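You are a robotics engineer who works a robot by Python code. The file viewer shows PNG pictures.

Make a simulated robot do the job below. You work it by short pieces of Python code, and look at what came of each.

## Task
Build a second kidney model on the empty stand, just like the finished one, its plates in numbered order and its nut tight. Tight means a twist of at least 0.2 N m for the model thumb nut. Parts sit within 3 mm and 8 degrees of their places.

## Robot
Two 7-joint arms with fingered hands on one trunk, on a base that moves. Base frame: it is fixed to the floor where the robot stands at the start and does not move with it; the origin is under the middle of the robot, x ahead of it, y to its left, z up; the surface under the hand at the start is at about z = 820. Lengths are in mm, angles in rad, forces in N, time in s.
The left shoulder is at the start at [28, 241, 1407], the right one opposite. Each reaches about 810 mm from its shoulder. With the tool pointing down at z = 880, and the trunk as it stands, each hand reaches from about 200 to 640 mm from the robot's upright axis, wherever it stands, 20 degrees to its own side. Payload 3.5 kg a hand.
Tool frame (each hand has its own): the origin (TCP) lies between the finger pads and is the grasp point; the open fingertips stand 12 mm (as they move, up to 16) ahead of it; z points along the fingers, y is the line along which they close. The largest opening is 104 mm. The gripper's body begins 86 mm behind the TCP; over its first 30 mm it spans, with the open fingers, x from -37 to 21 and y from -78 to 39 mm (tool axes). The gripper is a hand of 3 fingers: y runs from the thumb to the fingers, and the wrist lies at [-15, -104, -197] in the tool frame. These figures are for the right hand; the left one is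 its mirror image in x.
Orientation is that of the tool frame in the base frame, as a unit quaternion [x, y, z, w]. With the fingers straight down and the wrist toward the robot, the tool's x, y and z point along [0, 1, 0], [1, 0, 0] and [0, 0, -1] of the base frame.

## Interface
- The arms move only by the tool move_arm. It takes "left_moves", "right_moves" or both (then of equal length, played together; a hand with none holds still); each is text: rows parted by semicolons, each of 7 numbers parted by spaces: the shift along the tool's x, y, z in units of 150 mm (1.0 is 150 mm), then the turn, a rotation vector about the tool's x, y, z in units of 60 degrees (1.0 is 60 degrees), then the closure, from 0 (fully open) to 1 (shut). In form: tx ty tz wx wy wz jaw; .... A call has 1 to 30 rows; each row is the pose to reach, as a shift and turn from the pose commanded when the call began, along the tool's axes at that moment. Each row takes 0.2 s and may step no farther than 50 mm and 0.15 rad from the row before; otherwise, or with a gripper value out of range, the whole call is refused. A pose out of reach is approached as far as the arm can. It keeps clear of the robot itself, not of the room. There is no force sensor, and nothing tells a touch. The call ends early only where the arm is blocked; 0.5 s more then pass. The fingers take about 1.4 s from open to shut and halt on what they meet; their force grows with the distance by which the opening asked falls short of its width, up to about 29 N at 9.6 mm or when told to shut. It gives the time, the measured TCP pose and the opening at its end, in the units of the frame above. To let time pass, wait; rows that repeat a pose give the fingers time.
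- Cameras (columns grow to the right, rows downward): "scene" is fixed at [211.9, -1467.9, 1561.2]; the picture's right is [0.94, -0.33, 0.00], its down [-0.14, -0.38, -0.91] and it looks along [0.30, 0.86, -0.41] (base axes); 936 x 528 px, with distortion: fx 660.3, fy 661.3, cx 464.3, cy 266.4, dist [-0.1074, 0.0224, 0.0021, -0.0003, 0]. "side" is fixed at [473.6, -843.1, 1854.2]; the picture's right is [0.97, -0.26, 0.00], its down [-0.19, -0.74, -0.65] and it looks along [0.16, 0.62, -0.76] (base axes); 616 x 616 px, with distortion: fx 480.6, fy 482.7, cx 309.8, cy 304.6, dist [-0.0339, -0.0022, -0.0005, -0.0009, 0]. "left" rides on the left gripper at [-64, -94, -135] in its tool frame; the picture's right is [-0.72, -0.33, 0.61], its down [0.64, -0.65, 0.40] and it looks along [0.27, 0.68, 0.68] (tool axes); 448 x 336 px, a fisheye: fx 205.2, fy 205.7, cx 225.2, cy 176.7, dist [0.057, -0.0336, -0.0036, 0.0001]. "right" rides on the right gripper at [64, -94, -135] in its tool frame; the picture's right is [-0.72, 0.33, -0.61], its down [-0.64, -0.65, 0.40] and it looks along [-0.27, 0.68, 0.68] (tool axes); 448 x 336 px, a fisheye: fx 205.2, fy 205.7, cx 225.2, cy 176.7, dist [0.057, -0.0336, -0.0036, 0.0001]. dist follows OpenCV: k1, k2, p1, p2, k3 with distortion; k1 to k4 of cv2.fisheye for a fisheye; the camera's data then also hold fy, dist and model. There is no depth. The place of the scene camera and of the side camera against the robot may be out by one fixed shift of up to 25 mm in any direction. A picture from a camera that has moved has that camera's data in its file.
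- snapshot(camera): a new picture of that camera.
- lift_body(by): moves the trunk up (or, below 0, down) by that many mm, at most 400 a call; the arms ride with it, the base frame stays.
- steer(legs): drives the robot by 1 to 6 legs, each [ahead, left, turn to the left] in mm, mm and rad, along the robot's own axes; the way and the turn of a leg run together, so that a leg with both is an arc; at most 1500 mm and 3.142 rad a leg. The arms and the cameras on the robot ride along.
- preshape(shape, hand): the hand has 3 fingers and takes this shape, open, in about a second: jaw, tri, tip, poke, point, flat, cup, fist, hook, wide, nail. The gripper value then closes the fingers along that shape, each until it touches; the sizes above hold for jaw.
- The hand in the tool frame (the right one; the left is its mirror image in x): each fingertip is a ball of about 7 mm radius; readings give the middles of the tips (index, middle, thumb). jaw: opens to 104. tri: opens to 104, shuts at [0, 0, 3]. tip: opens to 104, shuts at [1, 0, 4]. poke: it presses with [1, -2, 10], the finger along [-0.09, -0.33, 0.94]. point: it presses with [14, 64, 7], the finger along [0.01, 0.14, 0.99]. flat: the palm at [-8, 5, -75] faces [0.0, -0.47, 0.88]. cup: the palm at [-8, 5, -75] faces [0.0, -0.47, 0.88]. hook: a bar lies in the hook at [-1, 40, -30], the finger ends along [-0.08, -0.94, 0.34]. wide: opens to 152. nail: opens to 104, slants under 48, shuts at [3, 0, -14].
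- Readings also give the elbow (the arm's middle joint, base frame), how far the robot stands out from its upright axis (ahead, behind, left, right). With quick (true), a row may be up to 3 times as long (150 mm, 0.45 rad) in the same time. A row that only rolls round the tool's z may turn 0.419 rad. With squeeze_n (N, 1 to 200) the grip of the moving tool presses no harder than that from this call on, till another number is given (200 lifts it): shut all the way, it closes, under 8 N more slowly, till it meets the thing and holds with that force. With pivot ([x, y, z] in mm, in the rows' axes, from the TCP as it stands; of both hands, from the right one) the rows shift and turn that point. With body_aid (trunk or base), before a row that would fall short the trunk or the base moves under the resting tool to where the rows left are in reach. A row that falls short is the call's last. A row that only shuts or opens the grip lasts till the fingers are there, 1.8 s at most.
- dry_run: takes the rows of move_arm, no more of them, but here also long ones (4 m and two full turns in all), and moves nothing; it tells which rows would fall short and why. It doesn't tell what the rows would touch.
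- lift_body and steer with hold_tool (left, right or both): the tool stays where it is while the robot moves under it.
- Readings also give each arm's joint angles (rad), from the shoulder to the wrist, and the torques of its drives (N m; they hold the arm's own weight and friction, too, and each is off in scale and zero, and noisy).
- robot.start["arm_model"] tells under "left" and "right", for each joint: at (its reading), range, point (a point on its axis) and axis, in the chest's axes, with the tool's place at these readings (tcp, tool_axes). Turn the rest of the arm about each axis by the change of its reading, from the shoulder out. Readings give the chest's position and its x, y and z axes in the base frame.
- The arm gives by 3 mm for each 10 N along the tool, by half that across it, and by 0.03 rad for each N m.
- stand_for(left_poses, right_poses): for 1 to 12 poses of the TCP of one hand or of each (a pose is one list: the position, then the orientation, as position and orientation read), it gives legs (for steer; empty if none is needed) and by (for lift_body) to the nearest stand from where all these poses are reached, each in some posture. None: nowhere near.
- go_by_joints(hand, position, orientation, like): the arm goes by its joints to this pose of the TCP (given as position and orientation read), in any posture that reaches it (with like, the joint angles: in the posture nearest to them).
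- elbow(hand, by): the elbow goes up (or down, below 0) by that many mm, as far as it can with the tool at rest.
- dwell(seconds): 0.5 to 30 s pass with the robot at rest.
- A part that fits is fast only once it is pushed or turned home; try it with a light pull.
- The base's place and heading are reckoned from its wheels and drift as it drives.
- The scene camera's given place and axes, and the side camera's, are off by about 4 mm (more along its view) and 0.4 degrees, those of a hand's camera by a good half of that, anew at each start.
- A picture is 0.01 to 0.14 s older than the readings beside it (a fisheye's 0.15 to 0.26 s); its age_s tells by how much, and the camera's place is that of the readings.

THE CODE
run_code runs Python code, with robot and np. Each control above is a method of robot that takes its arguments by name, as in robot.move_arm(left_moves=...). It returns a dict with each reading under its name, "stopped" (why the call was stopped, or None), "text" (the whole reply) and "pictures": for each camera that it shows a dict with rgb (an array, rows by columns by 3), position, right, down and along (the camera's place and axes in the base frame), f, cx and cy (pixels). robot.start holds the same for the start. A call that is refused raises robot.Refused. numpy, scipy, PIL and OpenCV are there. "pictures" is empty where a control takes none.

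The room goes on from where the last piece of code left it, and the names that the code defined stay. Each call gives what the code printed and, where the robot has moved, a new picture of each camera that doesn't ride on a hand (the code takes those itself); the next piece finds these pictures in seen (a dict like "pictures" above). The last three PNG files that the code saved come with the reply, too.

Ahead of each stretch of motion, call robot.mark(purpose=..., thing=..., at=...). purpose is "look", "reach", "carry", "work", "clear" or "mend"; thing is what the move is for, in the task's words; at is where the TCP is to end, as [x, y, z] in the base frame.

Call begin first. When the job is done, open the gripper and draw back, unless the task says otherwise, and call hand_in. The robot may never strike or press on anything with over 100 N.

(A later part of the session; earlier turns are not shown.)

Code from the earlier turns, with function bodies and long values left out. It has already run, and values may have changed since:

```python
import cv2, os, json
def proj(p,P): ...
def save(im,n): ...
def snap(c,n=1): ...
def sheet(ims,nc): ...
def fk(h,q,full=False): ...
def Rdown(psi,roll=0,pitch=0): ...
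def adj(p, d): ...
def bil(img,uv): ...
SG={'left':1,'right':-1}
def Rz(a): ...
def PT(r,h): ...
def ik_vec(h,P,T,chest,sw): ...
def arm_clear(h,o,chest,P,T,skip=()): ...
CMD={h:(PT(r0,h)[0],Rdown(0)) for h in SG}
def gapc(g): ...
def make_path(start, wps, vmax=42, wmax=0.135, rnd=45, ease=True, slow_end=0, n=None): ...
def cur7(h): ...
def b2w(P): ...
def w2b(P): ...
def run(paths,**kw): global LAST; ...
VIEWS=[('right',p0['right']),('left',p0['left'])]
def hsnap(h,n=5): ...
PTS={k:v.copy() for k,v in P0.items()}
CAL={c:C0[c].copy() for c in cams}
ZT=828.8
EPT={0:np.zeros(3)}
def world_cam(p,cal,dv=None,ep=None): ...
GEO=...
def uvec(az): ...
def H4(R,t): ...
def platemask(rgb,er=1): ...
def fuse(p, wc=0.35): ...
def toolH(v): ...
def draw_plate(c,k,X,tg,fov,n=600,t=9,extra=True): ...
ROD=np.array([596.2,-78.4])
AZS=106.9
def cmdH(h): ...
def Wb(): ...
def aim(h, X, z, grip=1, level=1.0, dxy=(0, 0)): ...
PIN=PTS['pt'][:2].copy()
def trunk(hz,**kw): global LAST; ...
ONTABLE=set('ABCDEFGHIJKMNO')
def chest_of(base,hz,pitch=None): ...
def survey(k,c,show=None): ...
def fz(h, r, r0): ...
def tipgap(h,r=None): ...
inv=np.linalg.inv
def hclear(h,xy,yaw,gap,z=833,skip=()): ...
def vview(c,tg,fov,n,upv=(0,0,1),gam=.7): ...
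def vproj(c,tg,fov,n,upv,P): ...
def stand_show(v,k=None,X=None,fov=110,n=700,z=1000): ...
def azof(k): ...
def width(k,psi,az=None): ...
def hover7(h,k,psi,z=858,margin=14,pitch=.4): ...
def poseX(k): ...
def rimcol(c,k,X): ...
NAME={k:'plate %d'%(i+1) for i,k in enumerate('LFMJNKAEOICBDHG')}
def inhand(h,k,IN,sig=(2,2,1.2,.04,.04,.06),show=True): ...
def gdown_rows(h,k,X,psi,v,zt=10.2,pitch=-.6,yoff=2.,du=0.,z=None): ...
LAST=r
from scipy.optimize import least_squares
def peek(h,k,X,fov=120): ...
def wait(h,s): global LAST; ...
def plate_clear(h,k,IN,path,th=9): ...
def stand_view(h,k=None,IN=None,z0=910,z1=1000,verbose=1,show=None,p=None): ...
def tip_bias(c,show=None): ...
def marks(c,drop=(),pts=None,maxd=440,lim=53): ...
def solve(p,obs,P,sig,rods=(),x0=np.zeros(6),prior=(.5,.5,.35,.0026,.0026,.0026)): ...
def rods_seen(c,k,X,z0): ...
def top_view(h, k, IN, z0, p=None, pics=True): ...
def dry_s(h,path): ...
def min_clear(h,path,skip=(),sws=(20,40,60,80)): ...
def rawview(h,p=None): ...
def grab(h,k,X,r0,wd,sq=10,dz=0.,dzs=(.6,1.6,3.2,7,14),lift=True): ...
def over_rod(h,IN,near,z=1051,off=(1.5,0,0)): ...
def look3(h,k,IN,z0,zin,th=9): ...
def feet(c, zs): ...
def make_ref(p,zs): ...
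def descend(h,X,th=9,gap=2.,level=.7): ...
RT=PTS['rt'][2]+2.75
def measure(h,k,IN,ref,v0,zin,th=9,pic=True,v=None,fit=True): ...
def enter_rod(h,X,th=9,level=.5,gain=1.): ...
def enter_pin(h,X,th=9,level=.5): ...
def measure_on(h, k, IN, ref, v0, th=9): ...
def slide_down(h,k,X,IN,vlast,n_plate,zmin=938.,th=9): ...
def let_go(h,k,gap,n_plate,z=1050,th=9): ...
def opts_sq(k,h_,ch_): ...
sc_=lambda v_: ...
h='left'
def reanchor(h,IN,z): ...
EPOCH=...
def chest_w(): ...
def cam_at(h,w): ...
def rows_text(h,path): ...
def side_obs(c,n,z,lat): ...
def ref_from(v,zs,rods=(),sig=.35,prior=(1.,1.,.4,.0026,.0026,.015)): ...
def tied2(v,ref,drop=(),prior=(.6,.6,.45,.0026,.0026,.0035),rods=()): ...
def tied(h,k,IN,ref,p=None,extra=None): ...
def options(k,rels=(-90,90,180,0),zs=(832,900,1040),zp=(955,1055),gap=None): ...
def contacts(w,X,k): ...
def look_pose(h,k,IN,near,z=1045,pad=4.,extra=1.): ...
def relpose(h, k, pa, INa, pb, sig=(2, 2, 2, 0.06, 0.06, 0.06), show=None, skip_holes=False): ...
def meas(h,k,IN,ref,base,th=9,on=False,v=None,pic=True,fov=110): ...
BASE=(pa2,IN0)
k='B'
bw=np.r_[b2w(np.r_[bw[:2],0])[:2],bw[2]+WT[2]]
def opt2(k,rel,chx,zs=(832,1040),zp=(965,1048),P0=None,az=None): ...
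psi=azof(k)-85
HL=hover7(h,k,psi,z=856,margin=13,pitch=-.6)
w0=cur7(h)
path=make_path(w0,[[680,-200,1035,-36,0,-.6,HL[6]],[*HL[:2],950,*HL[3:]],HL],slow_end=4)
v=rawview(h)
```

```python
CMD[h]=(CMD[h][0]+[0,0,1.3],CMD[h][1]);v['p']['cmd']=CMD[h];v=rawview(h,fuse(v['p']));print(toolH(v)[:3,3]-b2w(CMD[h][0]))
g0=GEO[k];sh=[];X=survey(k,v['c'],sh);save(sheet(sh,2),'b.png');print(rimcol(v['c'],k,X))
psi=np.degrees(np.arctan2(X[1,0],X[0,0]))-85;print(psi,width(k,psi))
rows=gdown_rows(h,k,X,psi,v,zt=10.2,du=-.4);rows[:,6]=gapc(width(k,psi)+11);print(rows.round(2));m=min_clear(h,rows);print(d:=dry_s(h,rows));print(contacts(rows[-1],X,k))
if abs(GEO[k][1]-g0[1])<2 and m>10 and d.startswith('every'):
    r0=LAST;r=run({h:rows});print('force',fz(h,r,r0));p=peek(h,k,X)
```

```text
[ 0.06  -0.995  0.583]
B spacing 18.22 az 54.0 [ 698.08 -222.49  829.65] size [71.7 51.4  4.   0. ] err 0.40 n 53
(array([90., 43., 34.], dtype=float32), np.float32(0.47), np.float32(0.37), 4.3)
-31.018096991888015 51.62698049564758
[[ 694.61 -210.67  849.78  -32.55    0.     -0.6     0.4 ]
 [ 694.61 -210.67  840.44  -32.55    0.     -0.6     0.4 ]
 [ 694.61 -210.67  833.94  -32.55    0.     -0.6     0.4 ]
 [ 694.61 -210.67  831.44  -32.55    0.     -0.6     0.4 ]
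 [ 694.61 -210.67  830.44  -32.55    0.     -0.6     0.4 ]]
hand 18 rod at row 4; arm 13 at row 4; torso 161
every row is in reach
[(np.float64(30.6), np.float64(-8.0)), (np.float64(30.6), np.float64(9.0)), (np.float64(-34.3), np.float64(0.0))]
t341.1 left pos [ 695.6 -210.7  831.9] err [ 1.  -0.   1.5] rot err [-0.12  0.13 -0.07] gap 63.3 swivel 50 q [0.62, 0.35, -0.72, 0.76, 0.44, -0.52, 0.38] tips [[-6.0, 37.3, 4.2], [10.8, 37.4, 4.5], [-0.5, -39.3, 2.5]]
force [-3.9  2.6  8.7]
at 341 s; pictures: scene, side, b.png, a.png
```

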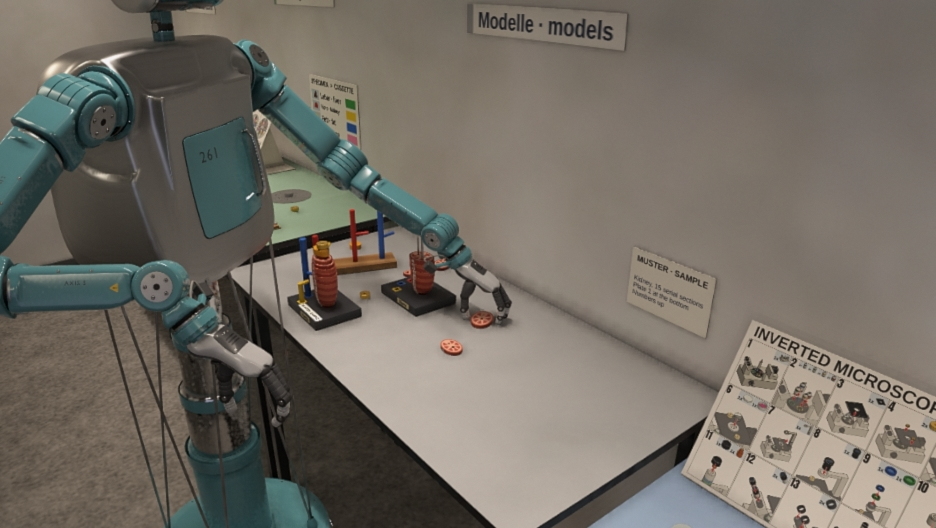

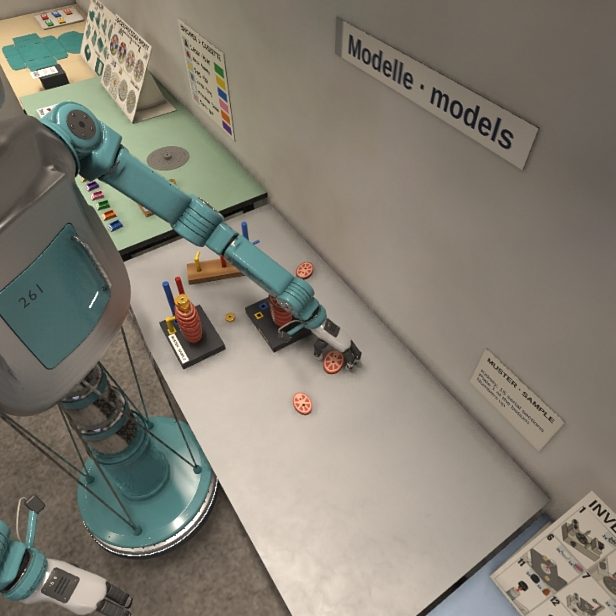

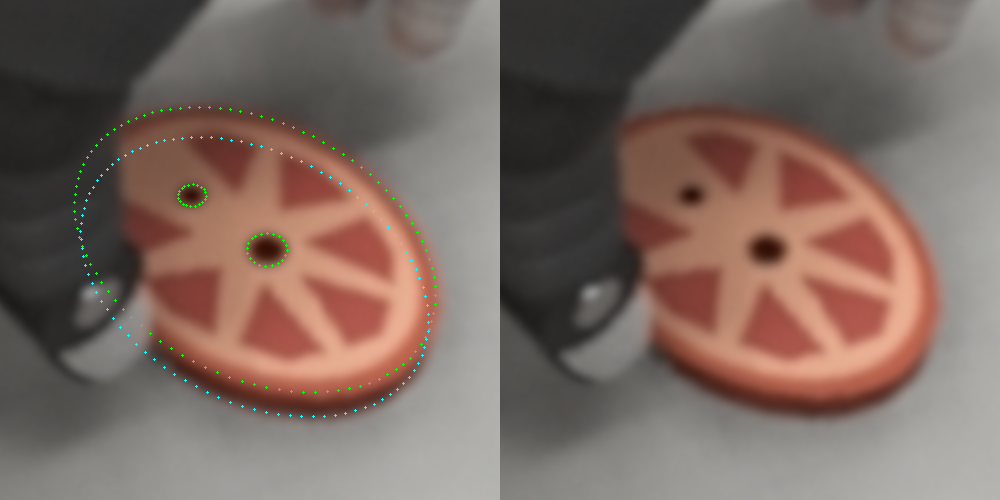

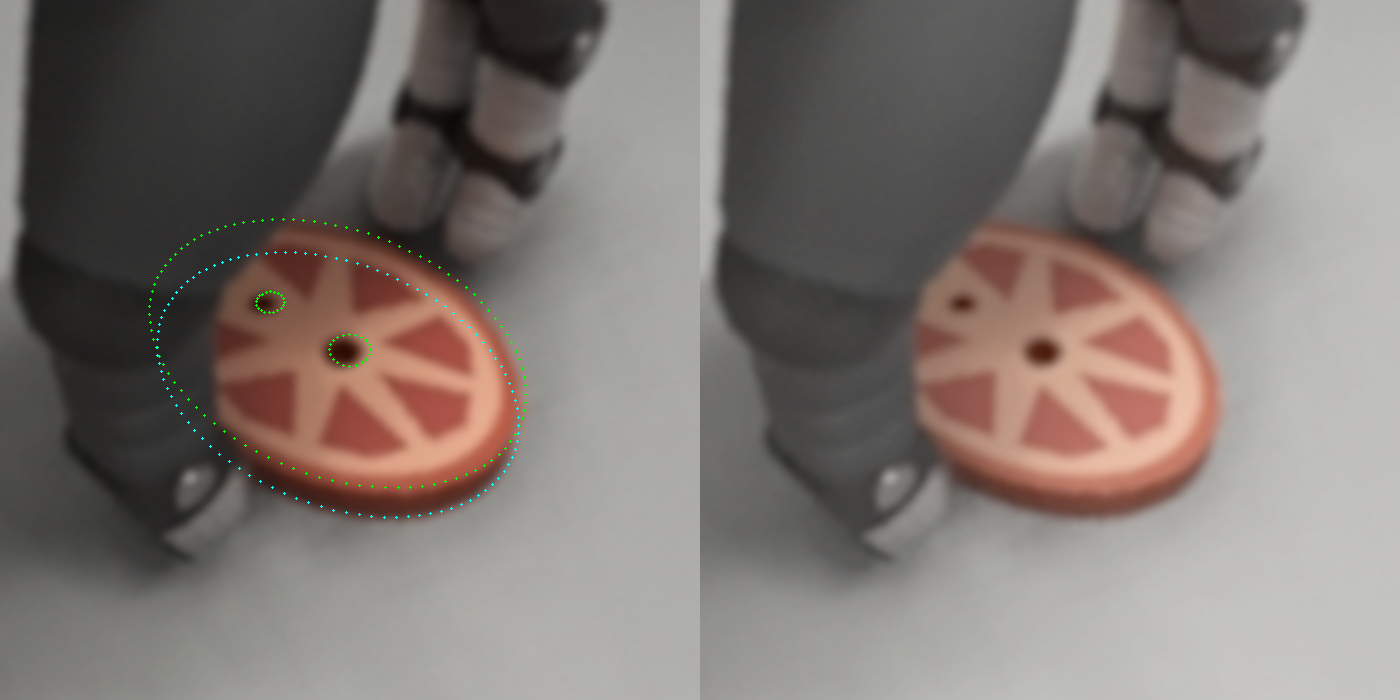

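```python
dt=np.array(r[h+'_joint torques'])-r0[h+'_joint torques'];ch_=np.array(r['chest axes']).T;P_,T_,pts,ax=fk(h,r[h+'_joint angles'],True);J=np.cross(ax,P_-pts)/1000
print(dt.round(2));print('per +1N up at tool',(-J@(ch_.T@[0,0,1])).round(3));print(r[h+'_joint torques'],r0[h+'_joint torques'])
Wn=b2w(np.array(LAST['left_position']))+Wb()[:3,:3]@cmdH(h)[:3,:3]@[15.1,-104.45,-197.25];En=b2w(np.array(LAST['left_elbow']));t=(PTS['rt']-Wn)@(En-Wn)/((En-Wn)@(En-Wn));dv_=PTS['rt']-(Wn+t*(En-Wn));print(t,dv_,np.linalg.norm(dv_))
c=adj(snap('scene',5),CAL['scene']);c2=adj(snap('side',5),CAL['side']);ims=[]
for cc in(c,c2):
    im=vview(cc,PTS['rt'],260,800);q,sc=vproj(cc,PTS['rt'],260,800,(0,0,1),np.array([PTS['rt'],PTS['pt']]))
    for a in q: cv2.circle(im,tuple(int(x) for x in a),12,(255,255,0),1)
    ims.append(im)
save(np.hstack(ims),'a.png')
```

```text
[-0.58 -0.4  -0.99 -1.96  0.24  0.   -0.12]
per +1N up at tool [-0.53  -0.035 -0.162 -0.264  0.006 -0.103 -0.009]
[7.78, 2.2, 1.67, 4.99, 0.02, 0.71, -0.11] [8.36, 2.6, 2.66, 6.95, -0.22, 0.71, 0.01]
0.16198502475128496 [  6.747  45.394 -44.591] 63.98795211332823
at 341 s; pictures: a.png
```

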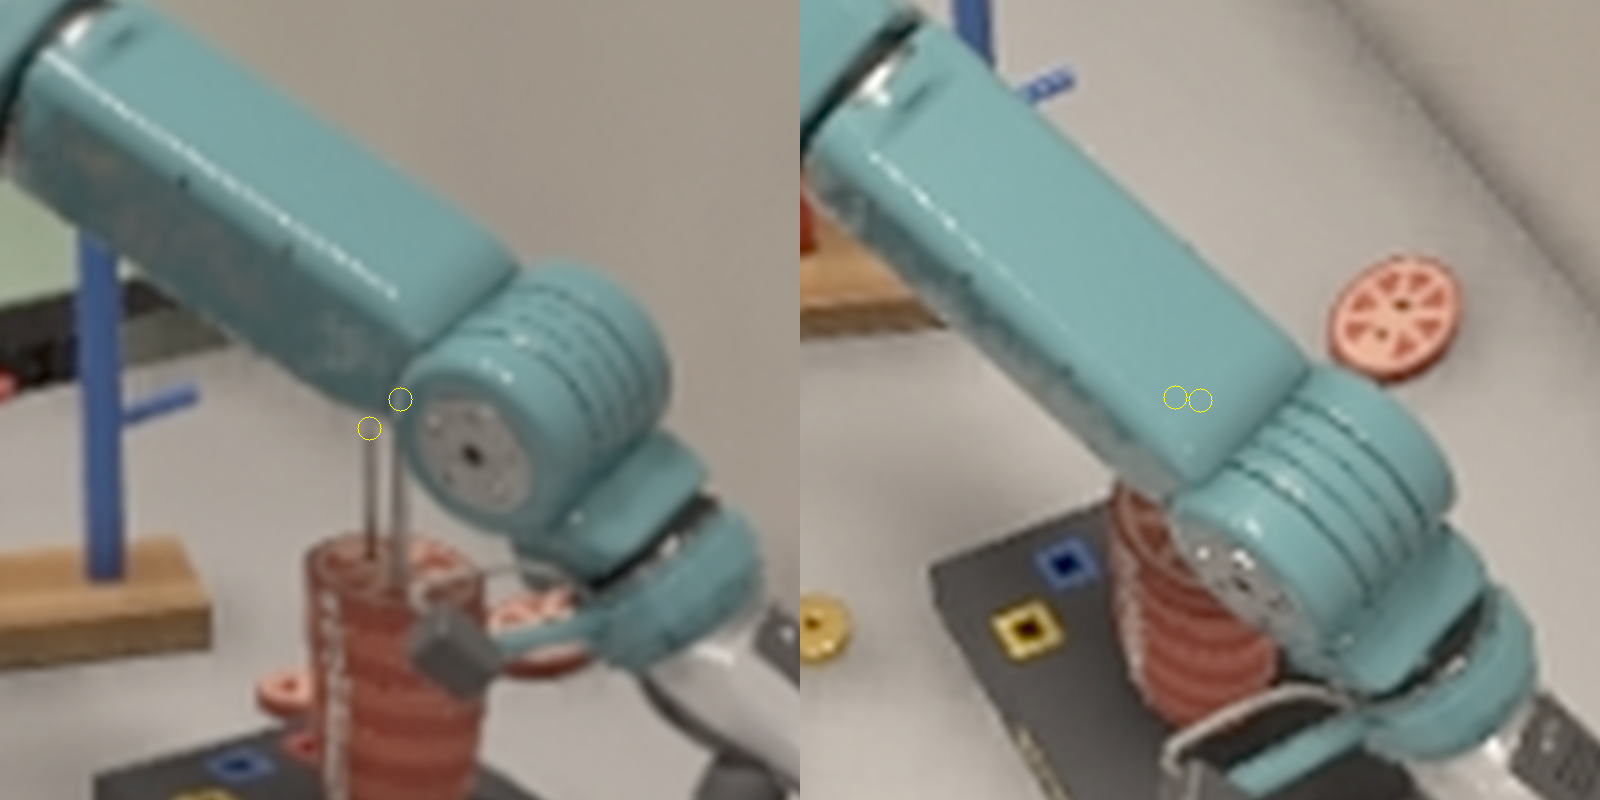

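```python
def grab2(h,k,X,r0,wd,sq=10,dzs=(.6,1.6,3.2,7,14),lo=1.5,hi=5.8,dz=0.):
    global BASE
    w=cur7(h);w[6]=1;r=run({h:np.array([w])},squeeze_n=sq);r=wait(h,1.0);print('force',fz(h,r,r0),'sink %.1f'%(wd-tipgap(h)))
    T_=Wb()@cmdH(h);T_[:3,3]=.5*(T_[:3,3]+b2w(PT(LAST,h)[0]));T_[2,3]=ZT+2.0+dz;IN0=inhand(h,k,inv(T_)@X,(4,4,.3,.002,.002,.08));pa=VIEWS[-1][1];t0=np.array(LAST[h+'_fingertips']);BASE=(pa,IN0)
    if not(lo<wd-tipgap(h)<hi): print('NOT lifting');return IN0,False
    return lift2(h,k,dzs)
def lift2(h,k,dzs=(.6,1.6,3.2,7,14)):
    pa,IN0=BASE;t0=np.array(LAST[h+'_fingertips']);w=cur7(h);robot.mark(purpose='carry',thing=NAME[k],at=[float(x) for x in w2b(np.r_[ROD,960.])])
    r=run({h:np.array([w+np.r_[0,0,d,0,0,0,0] for d in dzs])});ONTABLE.discard(k);pb=fuse(hsnap(h));IN=relpose(h,k,pa,IN0,pb);c=world_cam(pb,CAL[h],None,EPT[EPOCH]);X=Wb()@pb['tool']@IN
    save(sheet([draw_plate(c,k,X,X[:3,3],110,700,extra=False),vview(c,X[:3,3],110,700)],2),'a.png')
    ok=np.abs(IN[:3,3]-IN0[:3,3]).max()<1.;print('tips moved',(np.array(LAST[h+'_fingertips'])-t0)[:,1].round(1),'OK' if ok else 'DOUBTFUL');return IN,ok
IN,ok=grab2(h,k,X,r0,50.9)
```

```text
t341.8 left pos [ 695.4 -210.8  832. ] err [ 0.8 -0.1  1.6] rot err [-0.12  0.13 -0.07] gap 52.1 swivel 50 q [0.62, 0.35, -0.73, 0.76, 0.45, -0.52, 0.38] tips [[-5.8, 31.0, 3.8], [10.7, 29.4, 3.4], [0.3, -35.9, 3.7]]
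t 342.8 opening 43.8 tip gap 47.3 [[-6.4, 25.6, 3.5], [11.7, 26.4, 4.4], [-0.1, -35.3, 3.2]]
force [-4.4  2.9  9.6] sink 3.6
shift [ 1.34  2.09 -0.03] +- [0.1  0.13 0.19] turn [0.   0.   0.85] +- [0.   0.   0.12] rms [(2138, 0.25)]
in hand [-1.85 -3.96  1.99] yaw 87.8 tilt [0.  0.6] | tips from rim [4.5, 5.2, 5.8] above top [-1.2 -2.1 -1.5] holes px [[234.98, 223.27], [219.25, 234.44]]
t344.3 left pos [ 695.2 -211.   845.3] err [ 0.6 -0.3  0.9] rot err [-0.12  0.13 -0.07] gap 43.4 swivel 50 q [0.6, 0.39, -0.71, 0.86, 0.42, -0.58, 0.42] tips [[-6.4, 25.6, 3.5], [12.0, 25.8, 4.2], [-0.1, -35.3, 3.2]]
rel: in hand [-1.65 -4.13  1.96] tilt [2.1 0.6] sd [0.04 0.05 0.08] rms 0.009 3594
tips moved [ 0.  -0.6  0. ] OK
at 344 s; pictures: scene, side, a.png
```

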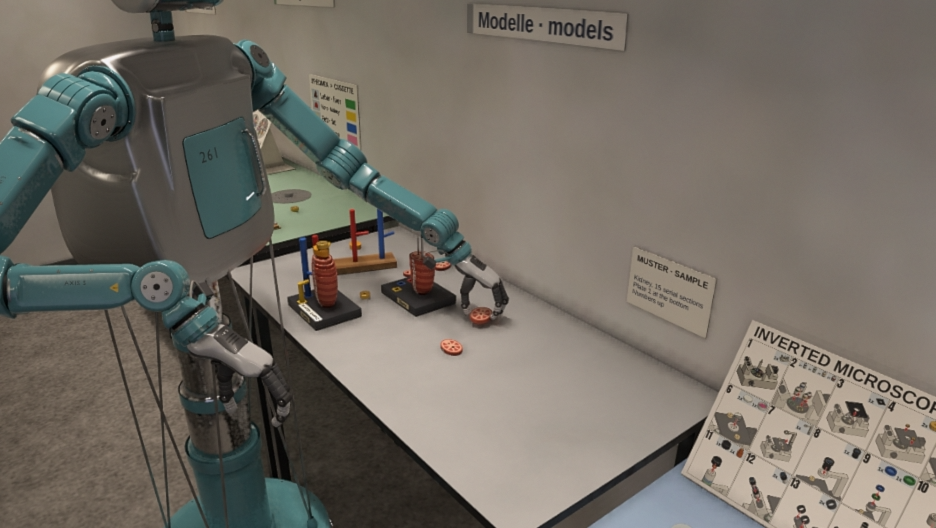

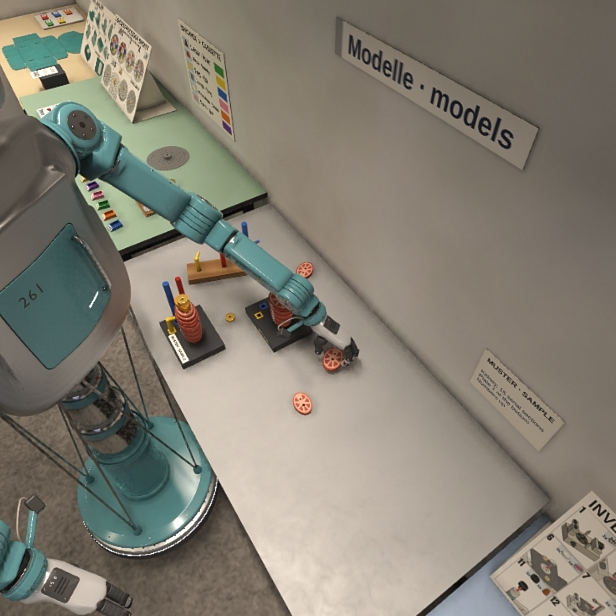

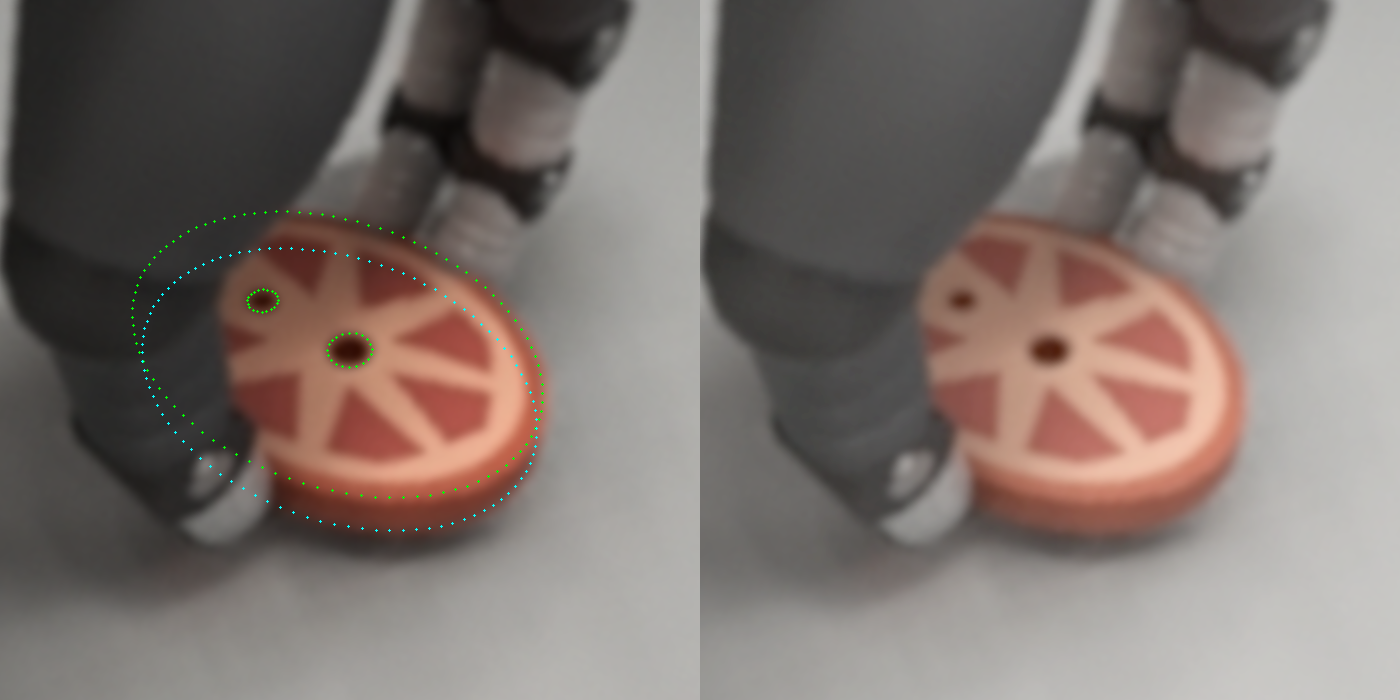

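```python
vprev=rawview(h);tg=look_pose(h,k,IN,18,z=1047);print(tg.round(1));w0=cur7(h)
path=make_path(w0,[[w0[0]+3,w0[1]-3,950,w0[3]+4,0,-.6,1],[670,-150,1045,-5,0,-.3,1],tg],vmax=36,wmax=.12,slow_end=6);print(len(path),d:=dry_s(h,path));m=min_clear(h,path);print(plate_clear(h,k,IN,path))
if m>18 and d.startswith('every'):
    r=run({h:path});print(tipgap(h));p=fuse(hsnap(h));IN=relpose(h,k,*BASE,p)
    v=top_view(h,k,IN,952,p=p);X=toolH(v)@IN;print(v['obs'].keys());save(sheet([stand_show(v,k,X,90,800,985),vview(v['c'],np.r_[(ROD+PIN)/2,985],90,800),np.vstack(v['sh'])],3)[:,:1900],'a.png')
```

```text
offset 13.0
[ 600.   -56.  1049.1   19.9    2.1   -0.6    1. ]
14 every row is in reach
hand 31 rod at row 0; arm 30 at row 0; torso 180
['25tab', '51tab', '87tab', '106sta', '101sta', '98rod', '78rod', '57rod', '38rod', '29rod', '29rod', '29rod', '29rod', '30rod']
t347.3 left pos [ 599.6  -56.4 1050.7] err [-0.4 -0.4  1.6] rot err [-0.32 -0.31  0.04] gap 43.6 swivel 49 q [0.23, 0.73, -0.38, 2.14, 0.11, -1.9, 1.36] tips [[-6.4, 25.6, 3.5], [10.5, 25.8, 3.9], [-0.1, -35.3, 3.2]]
47.0
rel: in hand [-1.71 -4.14  2.01] tilt [1.  0.6] sd [0.04 0.06 0.08] rms 0.015 3550
rt [-0.39  0.71] misfit 0.54 
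pt [ 2.41 -2.5 ] misfit 0.54 
dv [ 0.02 -0.18 -0.04] [-0.09 -0.04 -0.01] {'rs': [-0.1, 0.6]} n 3 1
dict_keys(['ys', 'bs', 'rs'])
at 347 s; pictures: scene, side, a.png
```

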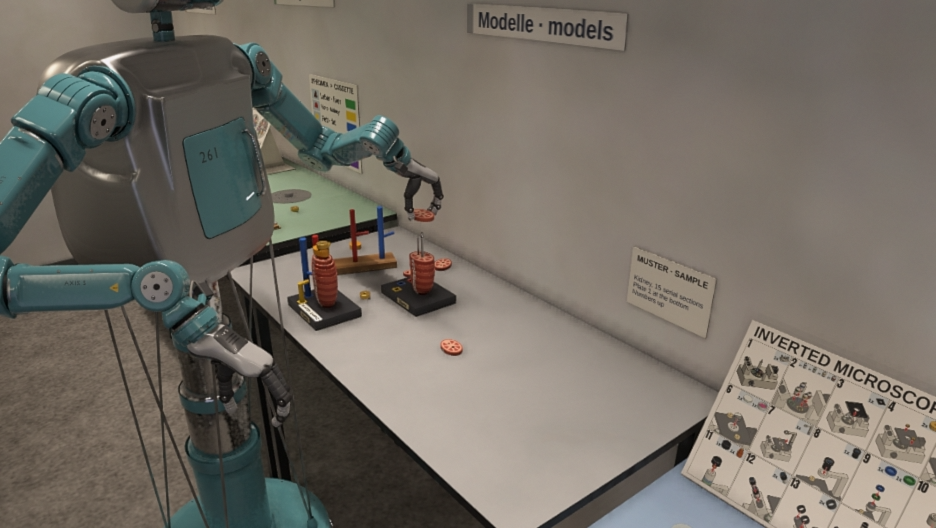

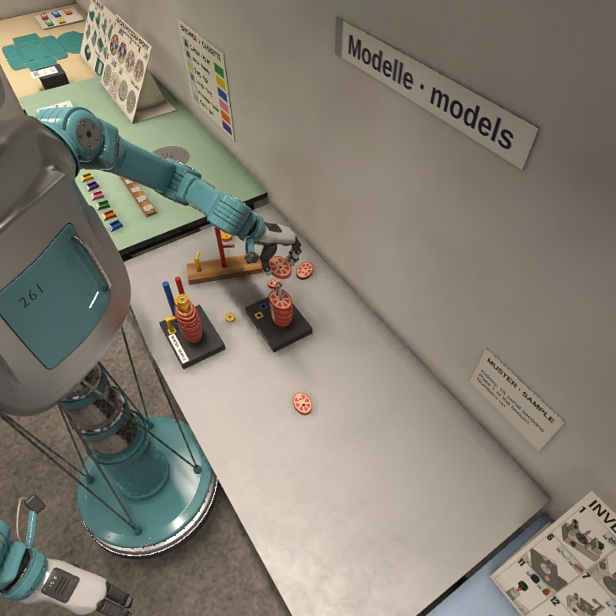

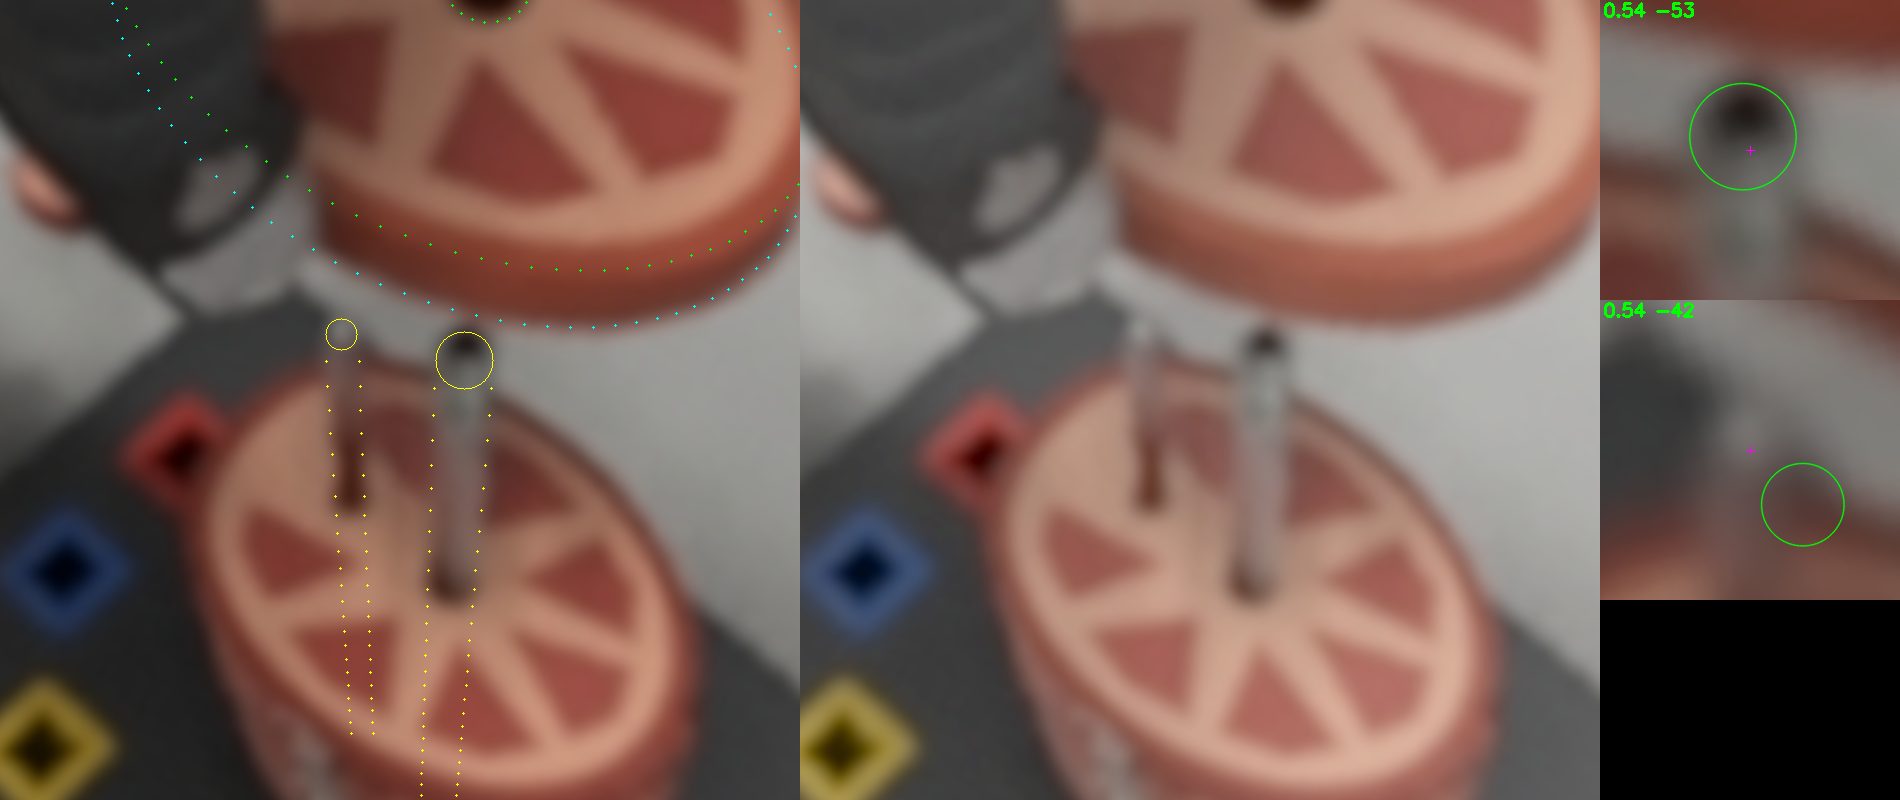

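```python
def tip_at(c,n,right,up):
    a=PTS[n]-c['position'];a/=np.linalg.norm(a);rt_=np.cross(a,[0,0,1]);rt_/=np.linalg.norm(rt_);return proj(c,PTS[n]+right*rt_+up*np.cross(rt_,a))
v['obs'].pop('rs');v['obs']['rt']=tip_at(v['c'],'rt',.05,.6)
REF=ref_from(v,943.5,prior=(.8,.8,.4,.0026,.0026,.005));REF['skip']=('rs',)
v,X,IN=meas(h,k,IN,REF,BASE,v=REF,pic=False)
r=descend(h,X,gap=2.5);v,X,IN=meas(h,k,IN,REF,BASE)
```

```text
dv [-0.3  -0.73 -0.14] [-0.01 -0.03 -0.03] {} n 3 0
feet [0.32 1.08] [0.76 1.51]
rel: in hand [-1.71 -4.14  2.01] tilt [1.  0.6] sd [0.04 0.06 0.08] rms 0.015 3550
hole - rod [ 6.42  9.82 31.09] pin hole - pin [ 6.49  9.8  48.01] turn [ 0.8  0.1 -0.2] tool-cmd [-0.7 -1.1  0.8]
t348.8 left pos [ 592.9  -65.2 1020.3] err [-0.7  0.5 -0.1] rot err [ 0.01  0.07 -0.17] gap 43.6 swivel 49 q [0.21, 0.7, -0.44, 2.09, 0.07, -1.83, 1.41] tips [[-6.4, 25.6, 3.5], [10.5, 25.8, 3.9], [-0.1, -35.3, 3.2]]
dv [0.36 0.2  0.11] [-0.06 -0.05  0.08] {'rf': [0.5, 0.1]} n 3 0
rel: in hand [-1.66 -4.04  2.16] tilt [1.  0.6] sd [0.04 0.06 0.09] rms 0.015 3557
hole - rod [0.53 1.43 1.45] pin hole - pin [ 0.55  1.39 18.28] turn [ 0.4  0.3 -0. ] tool-cmd [-0.1  0.1 -0.1]
at 349 s; pictures: scene, side, a.png
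```

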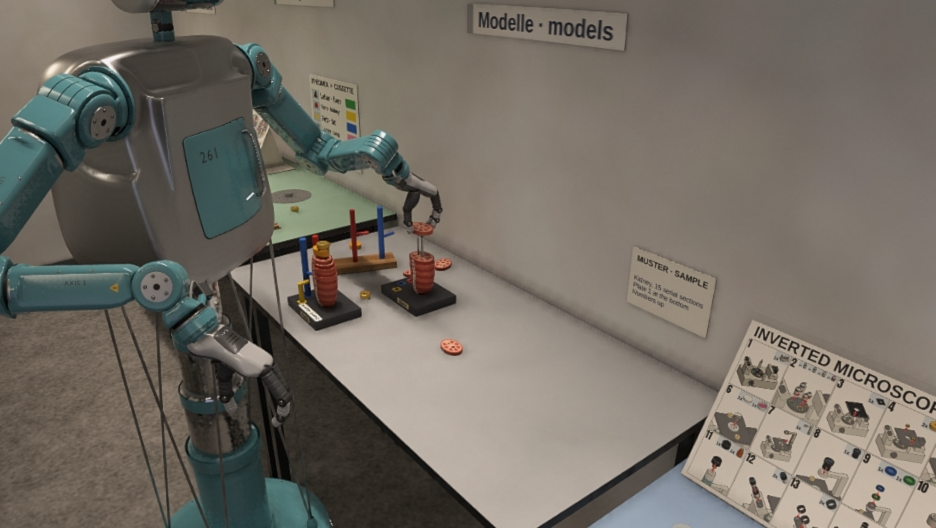

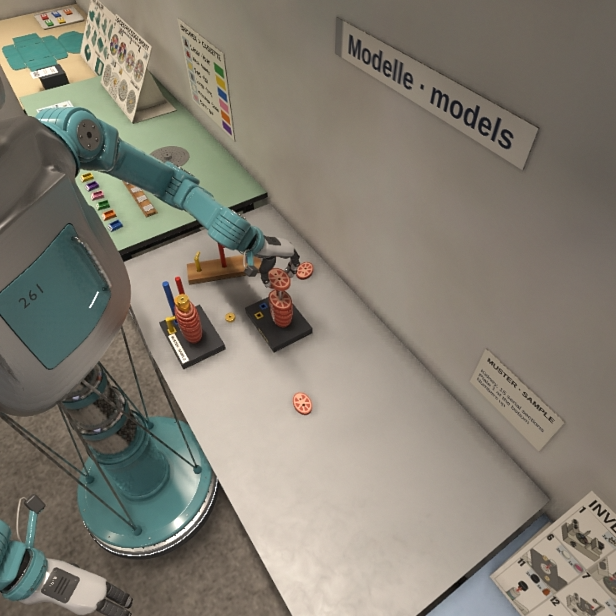

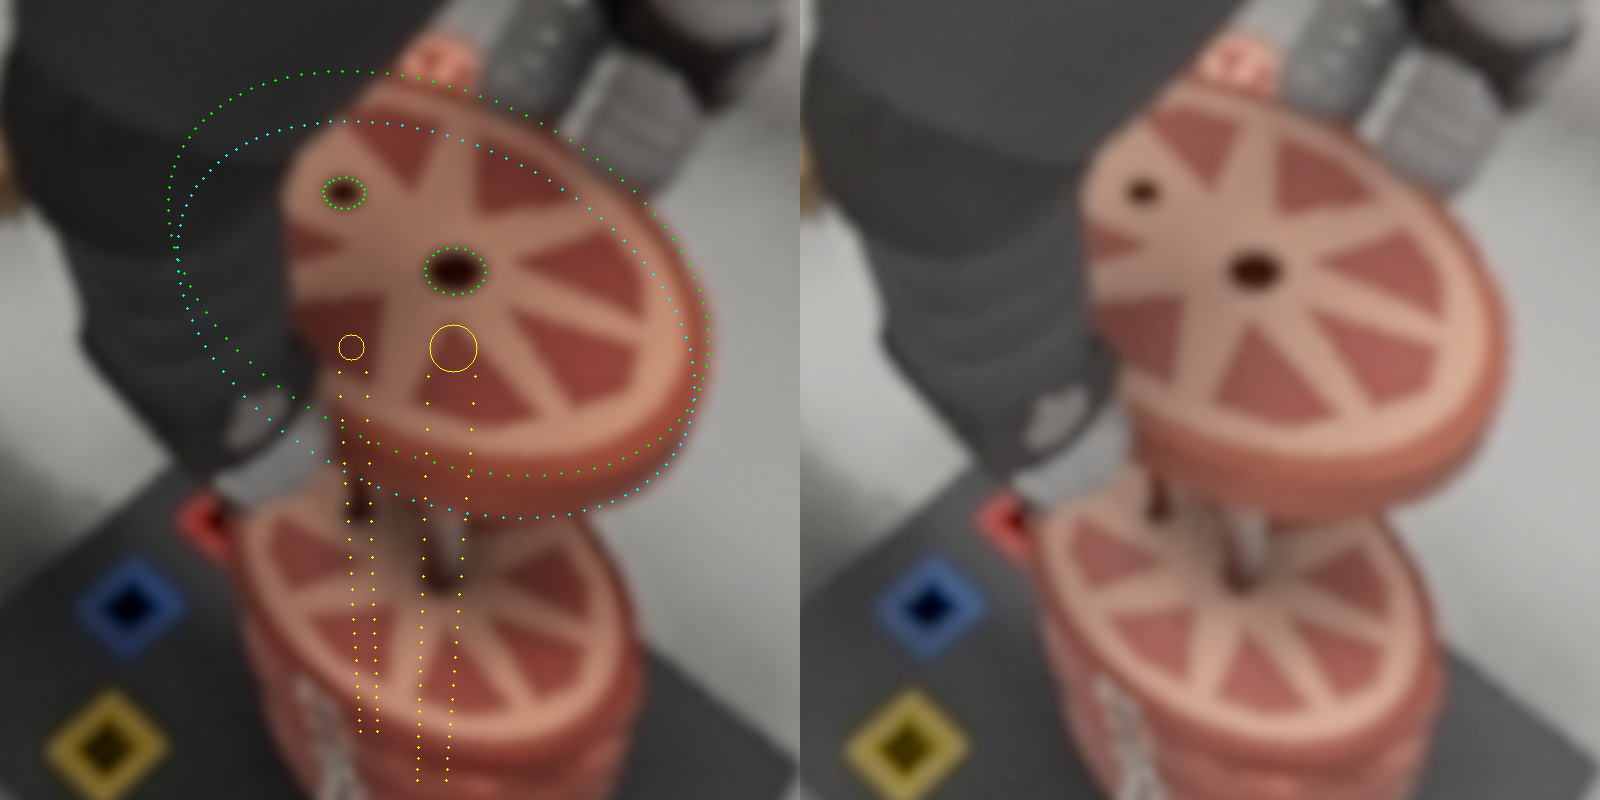

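```python
u=tied2(v,REF,('rf',));meas(h,k,IN,REF,BASE,v=u,pic=False)
u=rawview(h,v['p']);meas(h,k,IN,REF,BASE,v=u,pic=False)
# the top plate's own face as a landmark: same pattern in both views
def face_tie(h,ref,v,kt,k,X):
    Xs=H4(Rz(np.radians(AZS)),[*ROD,ref['zs']]);a,b,cc,nd=GEO[kt];U,V=np.meshgrid(np.arange(-45,45,.8),np.arange(-30,30,.8));m=((U-cc)/(a/2+.5))**2+(V/(b/2+.5))**2<1
    P=(np.c_[U[m],V[m],0*U[m],0*U[m]+1]@Xs.T)[:,:3];f=lambda p:cv2.GaussianBlur((lambda I:np.log(I[...,1]+8)-np.log(I[...,0]+8))(p['rgb'].astype(np.float32)),(0,0),.6)
    ok=np.ones(len(P),bool)
    for u,Xh in((ref,toolH(ref)@inv(toolH(v))@X),(v,X)):
        c=u['c'];M=np.ones(u['p']['rgb'].shape[:2],np.uint8);t=np.linspace(0,6.28,40);aa,bb,oo=GEO[k][0]/2+3,GEO[k][1]/2+3,GEO[k][2]
        Q=np.vstack([np.c_[oo+aa*np.cos(t),bb*np.sin(t),np.full(40,z),np.ones(40)] for z in(0,-(14 if k=='ad' else 9))])@Xh.T;cv2.fillConvexPoly(M,cv2.convexHull(proj(c,Q[:,:3]).round().astype(np.int32)),0)
        for xy,zt_,wd in((ROD,RT,8),(PIN,991,6)):
            q=proj(c,np.array([[*xy,ref['zs']],[*xy,zt_]])).round().astype(int);cv2.line(M,tuple(q[0]),tuple(q[1]),0,wd)
        ok&=(bil(M.astype(np.float32),proj(c,P))>.99)&(bil(platemask(u['p']['rgb'].astype(np.float32),1).astype(np.float32),proj(c,P))>.99)
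    P=P[ok];ya=bil(f(ref['p']),proj(ref['c'],P));fb=f(v['p']);q=(P[:,:2]-ROD)/30;B=np.c_[np.ones(len(P)),q,q**2,q[:,0]*q[:,1]];A=np.c_[B,B[:,:3]*ya[:,None]];uv=proj(v['c'],P)
    def res(x):
        yb=bil(fb,uv+x);return (yb-A@np.linalg.lstsq(A,yb,rcond=None)[0])/.06
    o=least_squares(res,np.zeros(2),loss='soft_l1',jac=lambda x:np.stack([(res(x+e)-res(x-e))/.2 for e in np.eye(2)*.1],1));Pm=P.mean(0);print('face tie px',o.x.round(2),'n',len(P),'rms %.3f'%(o.fun.std()*.06));return Pm,proj(v['c'],Pm)+o.x
Pm,q=face_tie(h,REF,v,'C',k,X)
u=solve(v['p'],dict({n:x for n,x in v['obs'].items() if n!='rf'},face=q),dict(REF['P'],face=Pm),{'*':.22,'face':.1},prior=(.6,.6,.45,.0026,.0026,.0035));meas(h,k,IN,REF,BASE,v=u,pic=False);
```

```text
dv [ 0.23 -0.11 -0.01] [-0.02 -0.05  0.03] {} n 2 0
rel: in hand [-1.66 -4.04  2.16] tilt [1.  0.6] sd [0.04 0.06 0.09] rms 0.015 3557
hole - rod [0.41 1.18 1.33] pin hole - pin [ 0.44  1.14 18.17] turn [ 0.5  0.3 -0.1] tool-cmd [-0.3 -0.1 -0.2]
rel: in hand [-1.66 -4.04  2.16] tilt [1.  0.6] sd [0.04 0.06 0.09] rms 0.015 3557
hole - rod [0.16 1.32 1.39] pin hole - pin [ 0.2   1.29 18.24] turn [ 0.5  0.3 -0.1] tool-cmd [-0.5  0.  -0.1]
face tie px [0.18 0.37] n 2718 rms 0.019
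dv [0.79 0.31 0.26] [-0.07  0.01  0.18] {} n 3 0
rel: in hand [-1.66 -4.04  2.16] tilt [1.  0.6] sd [0.04 0.06 0.09] rms 0.015 3557
hole - rod [0.92 1.45 1.65] pin hole - pin [ 0.92  1.4  18.48] turn [0.4 0.4 0.1] tool-cmd [0.3 0.2 0.1]
at 349 s; pictures: none, as the robot has not moved
```

```python
def meas2(h,k,IN,ref,base,kt,th=9,on=False,fov=110,pic=True):
    v=tied(h,k,IN,ref);X=toolH(v)@IN
    try:
        Pm,q=face_tie(h,ref,v,kt,k,X);v=solve(v['p'],dict(v['obs'],face=q),dict(ref['P'],face=Pm),{'*':.22,'rf':.5,'pf':.35,'face':.12},prior=(.6,.6,.45,.0026,.0026,.0035))
    except Exception as e: print('no face',e)
    return meas(h,k,IN,ref,base,th,on,v,pic,fov)
X[:2,3]+=[.17,0]
F=enter_rod(h,X,gain=.9);v,X,IN=meas2(h,k,IN,REF,BASE,'C',on=True)
```

```text
t350.1 left pos [ 593.   -67.2 1014.1] err [ 0.  -0.3 -0.7] rot err [-0.05 -0.15 -0.35] gap 42.5 swivel 49 q [0.2, 0.7, -0.45, 2.08, 0.05, -1.81, 1.42] tips [[-5.5, 25.0, 4.2], [10.5, 25.8, 3.9], [-0.1, -35.3, 3.2]]
force [ 0.1  0.4 -0.2]
dv [0.55 0.08 0.06] [ 0.03 -0.11 -0.05] {} n 2 0
face tie px [0.49 0.47] n 2424 rms 0.020
dv [1.1  0.57 0.35] [-0.04 -0.04  0.1 ] {} n 3 0
rel: in hand [-1.72 -4.55  2.34] tilt [-0.9  0.4] sd [0.05 0.06 0.1 ] rms 0.012 3100
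hole - rod [ 0.28  0.4  -4.49] pin hole - pin [ 0.45  0.39 12.85] turn [ 2.1  0.4 -0.5] tool-cmd [ 0.8  0.3 -0.2]
at 350 s; pictures: scene, side, a.png
```

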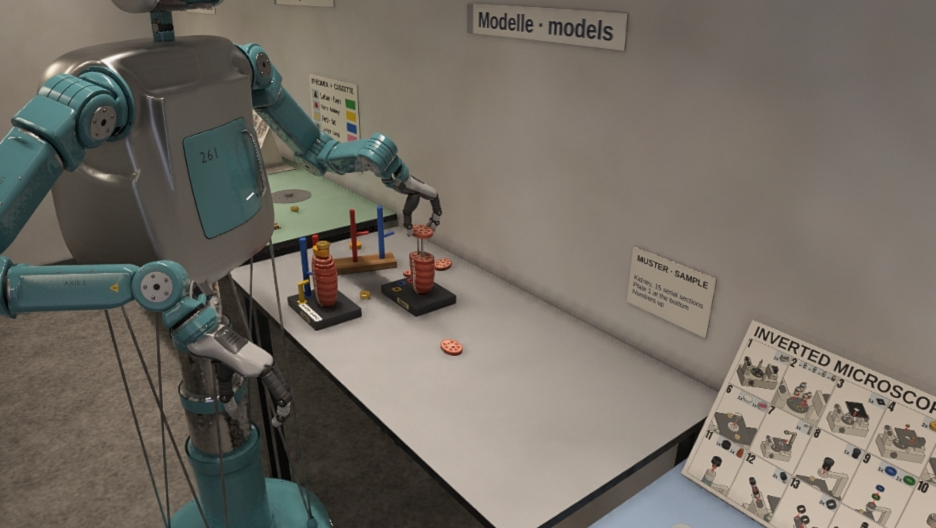

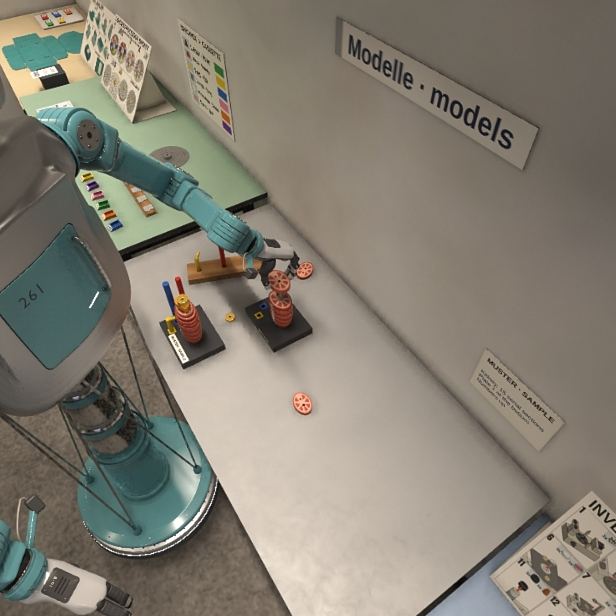

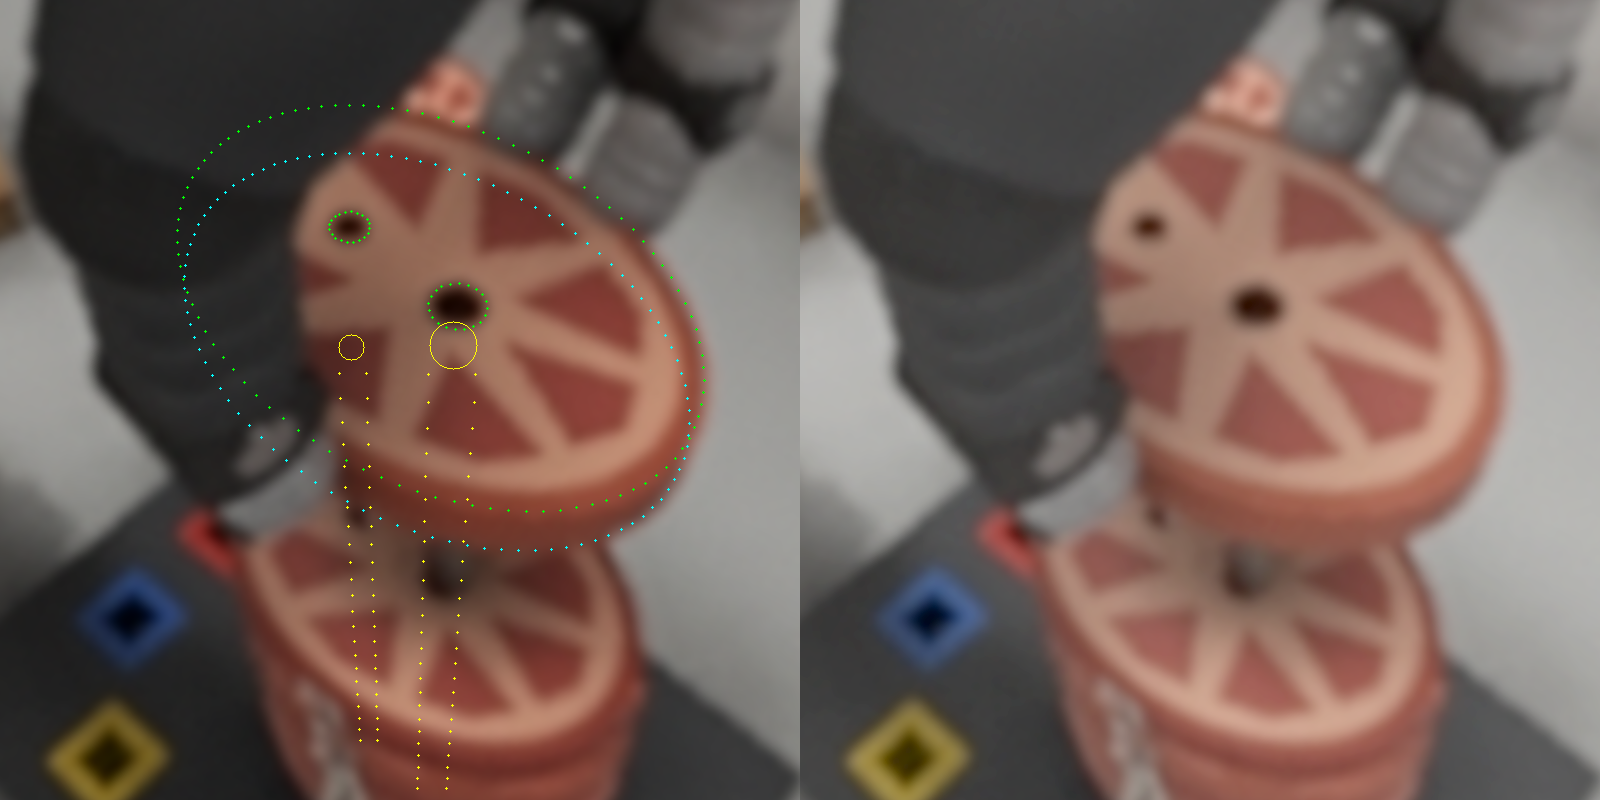

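```python
def to_shoulder(h,X,th=9,level=.6,keep=.3,zb=993.2):
    r0=LAST;w0=cur7(h);w=aim(h,X,zb+th,level=level,dxy=((X@[0,0,-th,1])[:2]-ROD)*keep);rows=np.array([w+np.r_[0,0,(w0[2]-w[2])*f,0,0,0,0] for f in(.65,.25,.05,0)]);r=run({h:rows});F=fz(h,r,r0);print('force',F);return F
def past_shoulder(h,X,th=9,level=.5,gain=.8,off=(0,0),dz=(-.5,-1.7,-3.1,-4.5,-6)):
    r0=LAST;e=.5*((X@[0,0,-th,1])[:2]-ROD)+.5*((X@[0,0,-th,1])[:2]-ROD)-off;w=aim(h,X,X[2,3],level=level,dxy=np.array(off)+e*(1-gain));r=run({h:np.array([w+np.r_[0,0,d,0,0,0,0] for d in dz])});F=fz(h,r,r0);print('force',F);return F
F=to_shoulder(h,X);v,X,IN=meas2(h,k,IN,REF,BASE,'C',on=True,fov=60)
```

```text
t351.0 left pos [ 593.7  -67.  1003.6] err [ 1.  -0.2 -1.1] rot err [ 0.24 -0.07 -0.44] gap 42.5 swivel 49 q [0.17, 0.7, -0.44, 2.06, 0.04, -1.77, 1.44] tips [[-5.5, 25.0, 4.2], [10.5, 25.8, 3.9], [-0.1, -35.3, 3.2]]
force [-1.2  0.3  1.3]
dv [0.28 0.35 0.15] [ 0.1  -0.04 -0.07] {} n 2 0
face tie px [0.64 0.63] n 1885 rms 0.023
dv [0.97 0.95 0.51] [0.01 0.05 0.12] {} n 3 0
rel: in hand [-1.73 -4.55  2.31] tilt [-1.1  0.4] sd [0.05 0.06 0.09] rms 0.012 3102
hole - rod [  0.16   0.43 -14.28] pin hole - pin [0.16 0.38 2.77] turn [1.1 0.4 0. ] tool-cmd [ 0.9  0.4 -0. ]
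at 351 s; pictures: scene, side, a.png
```

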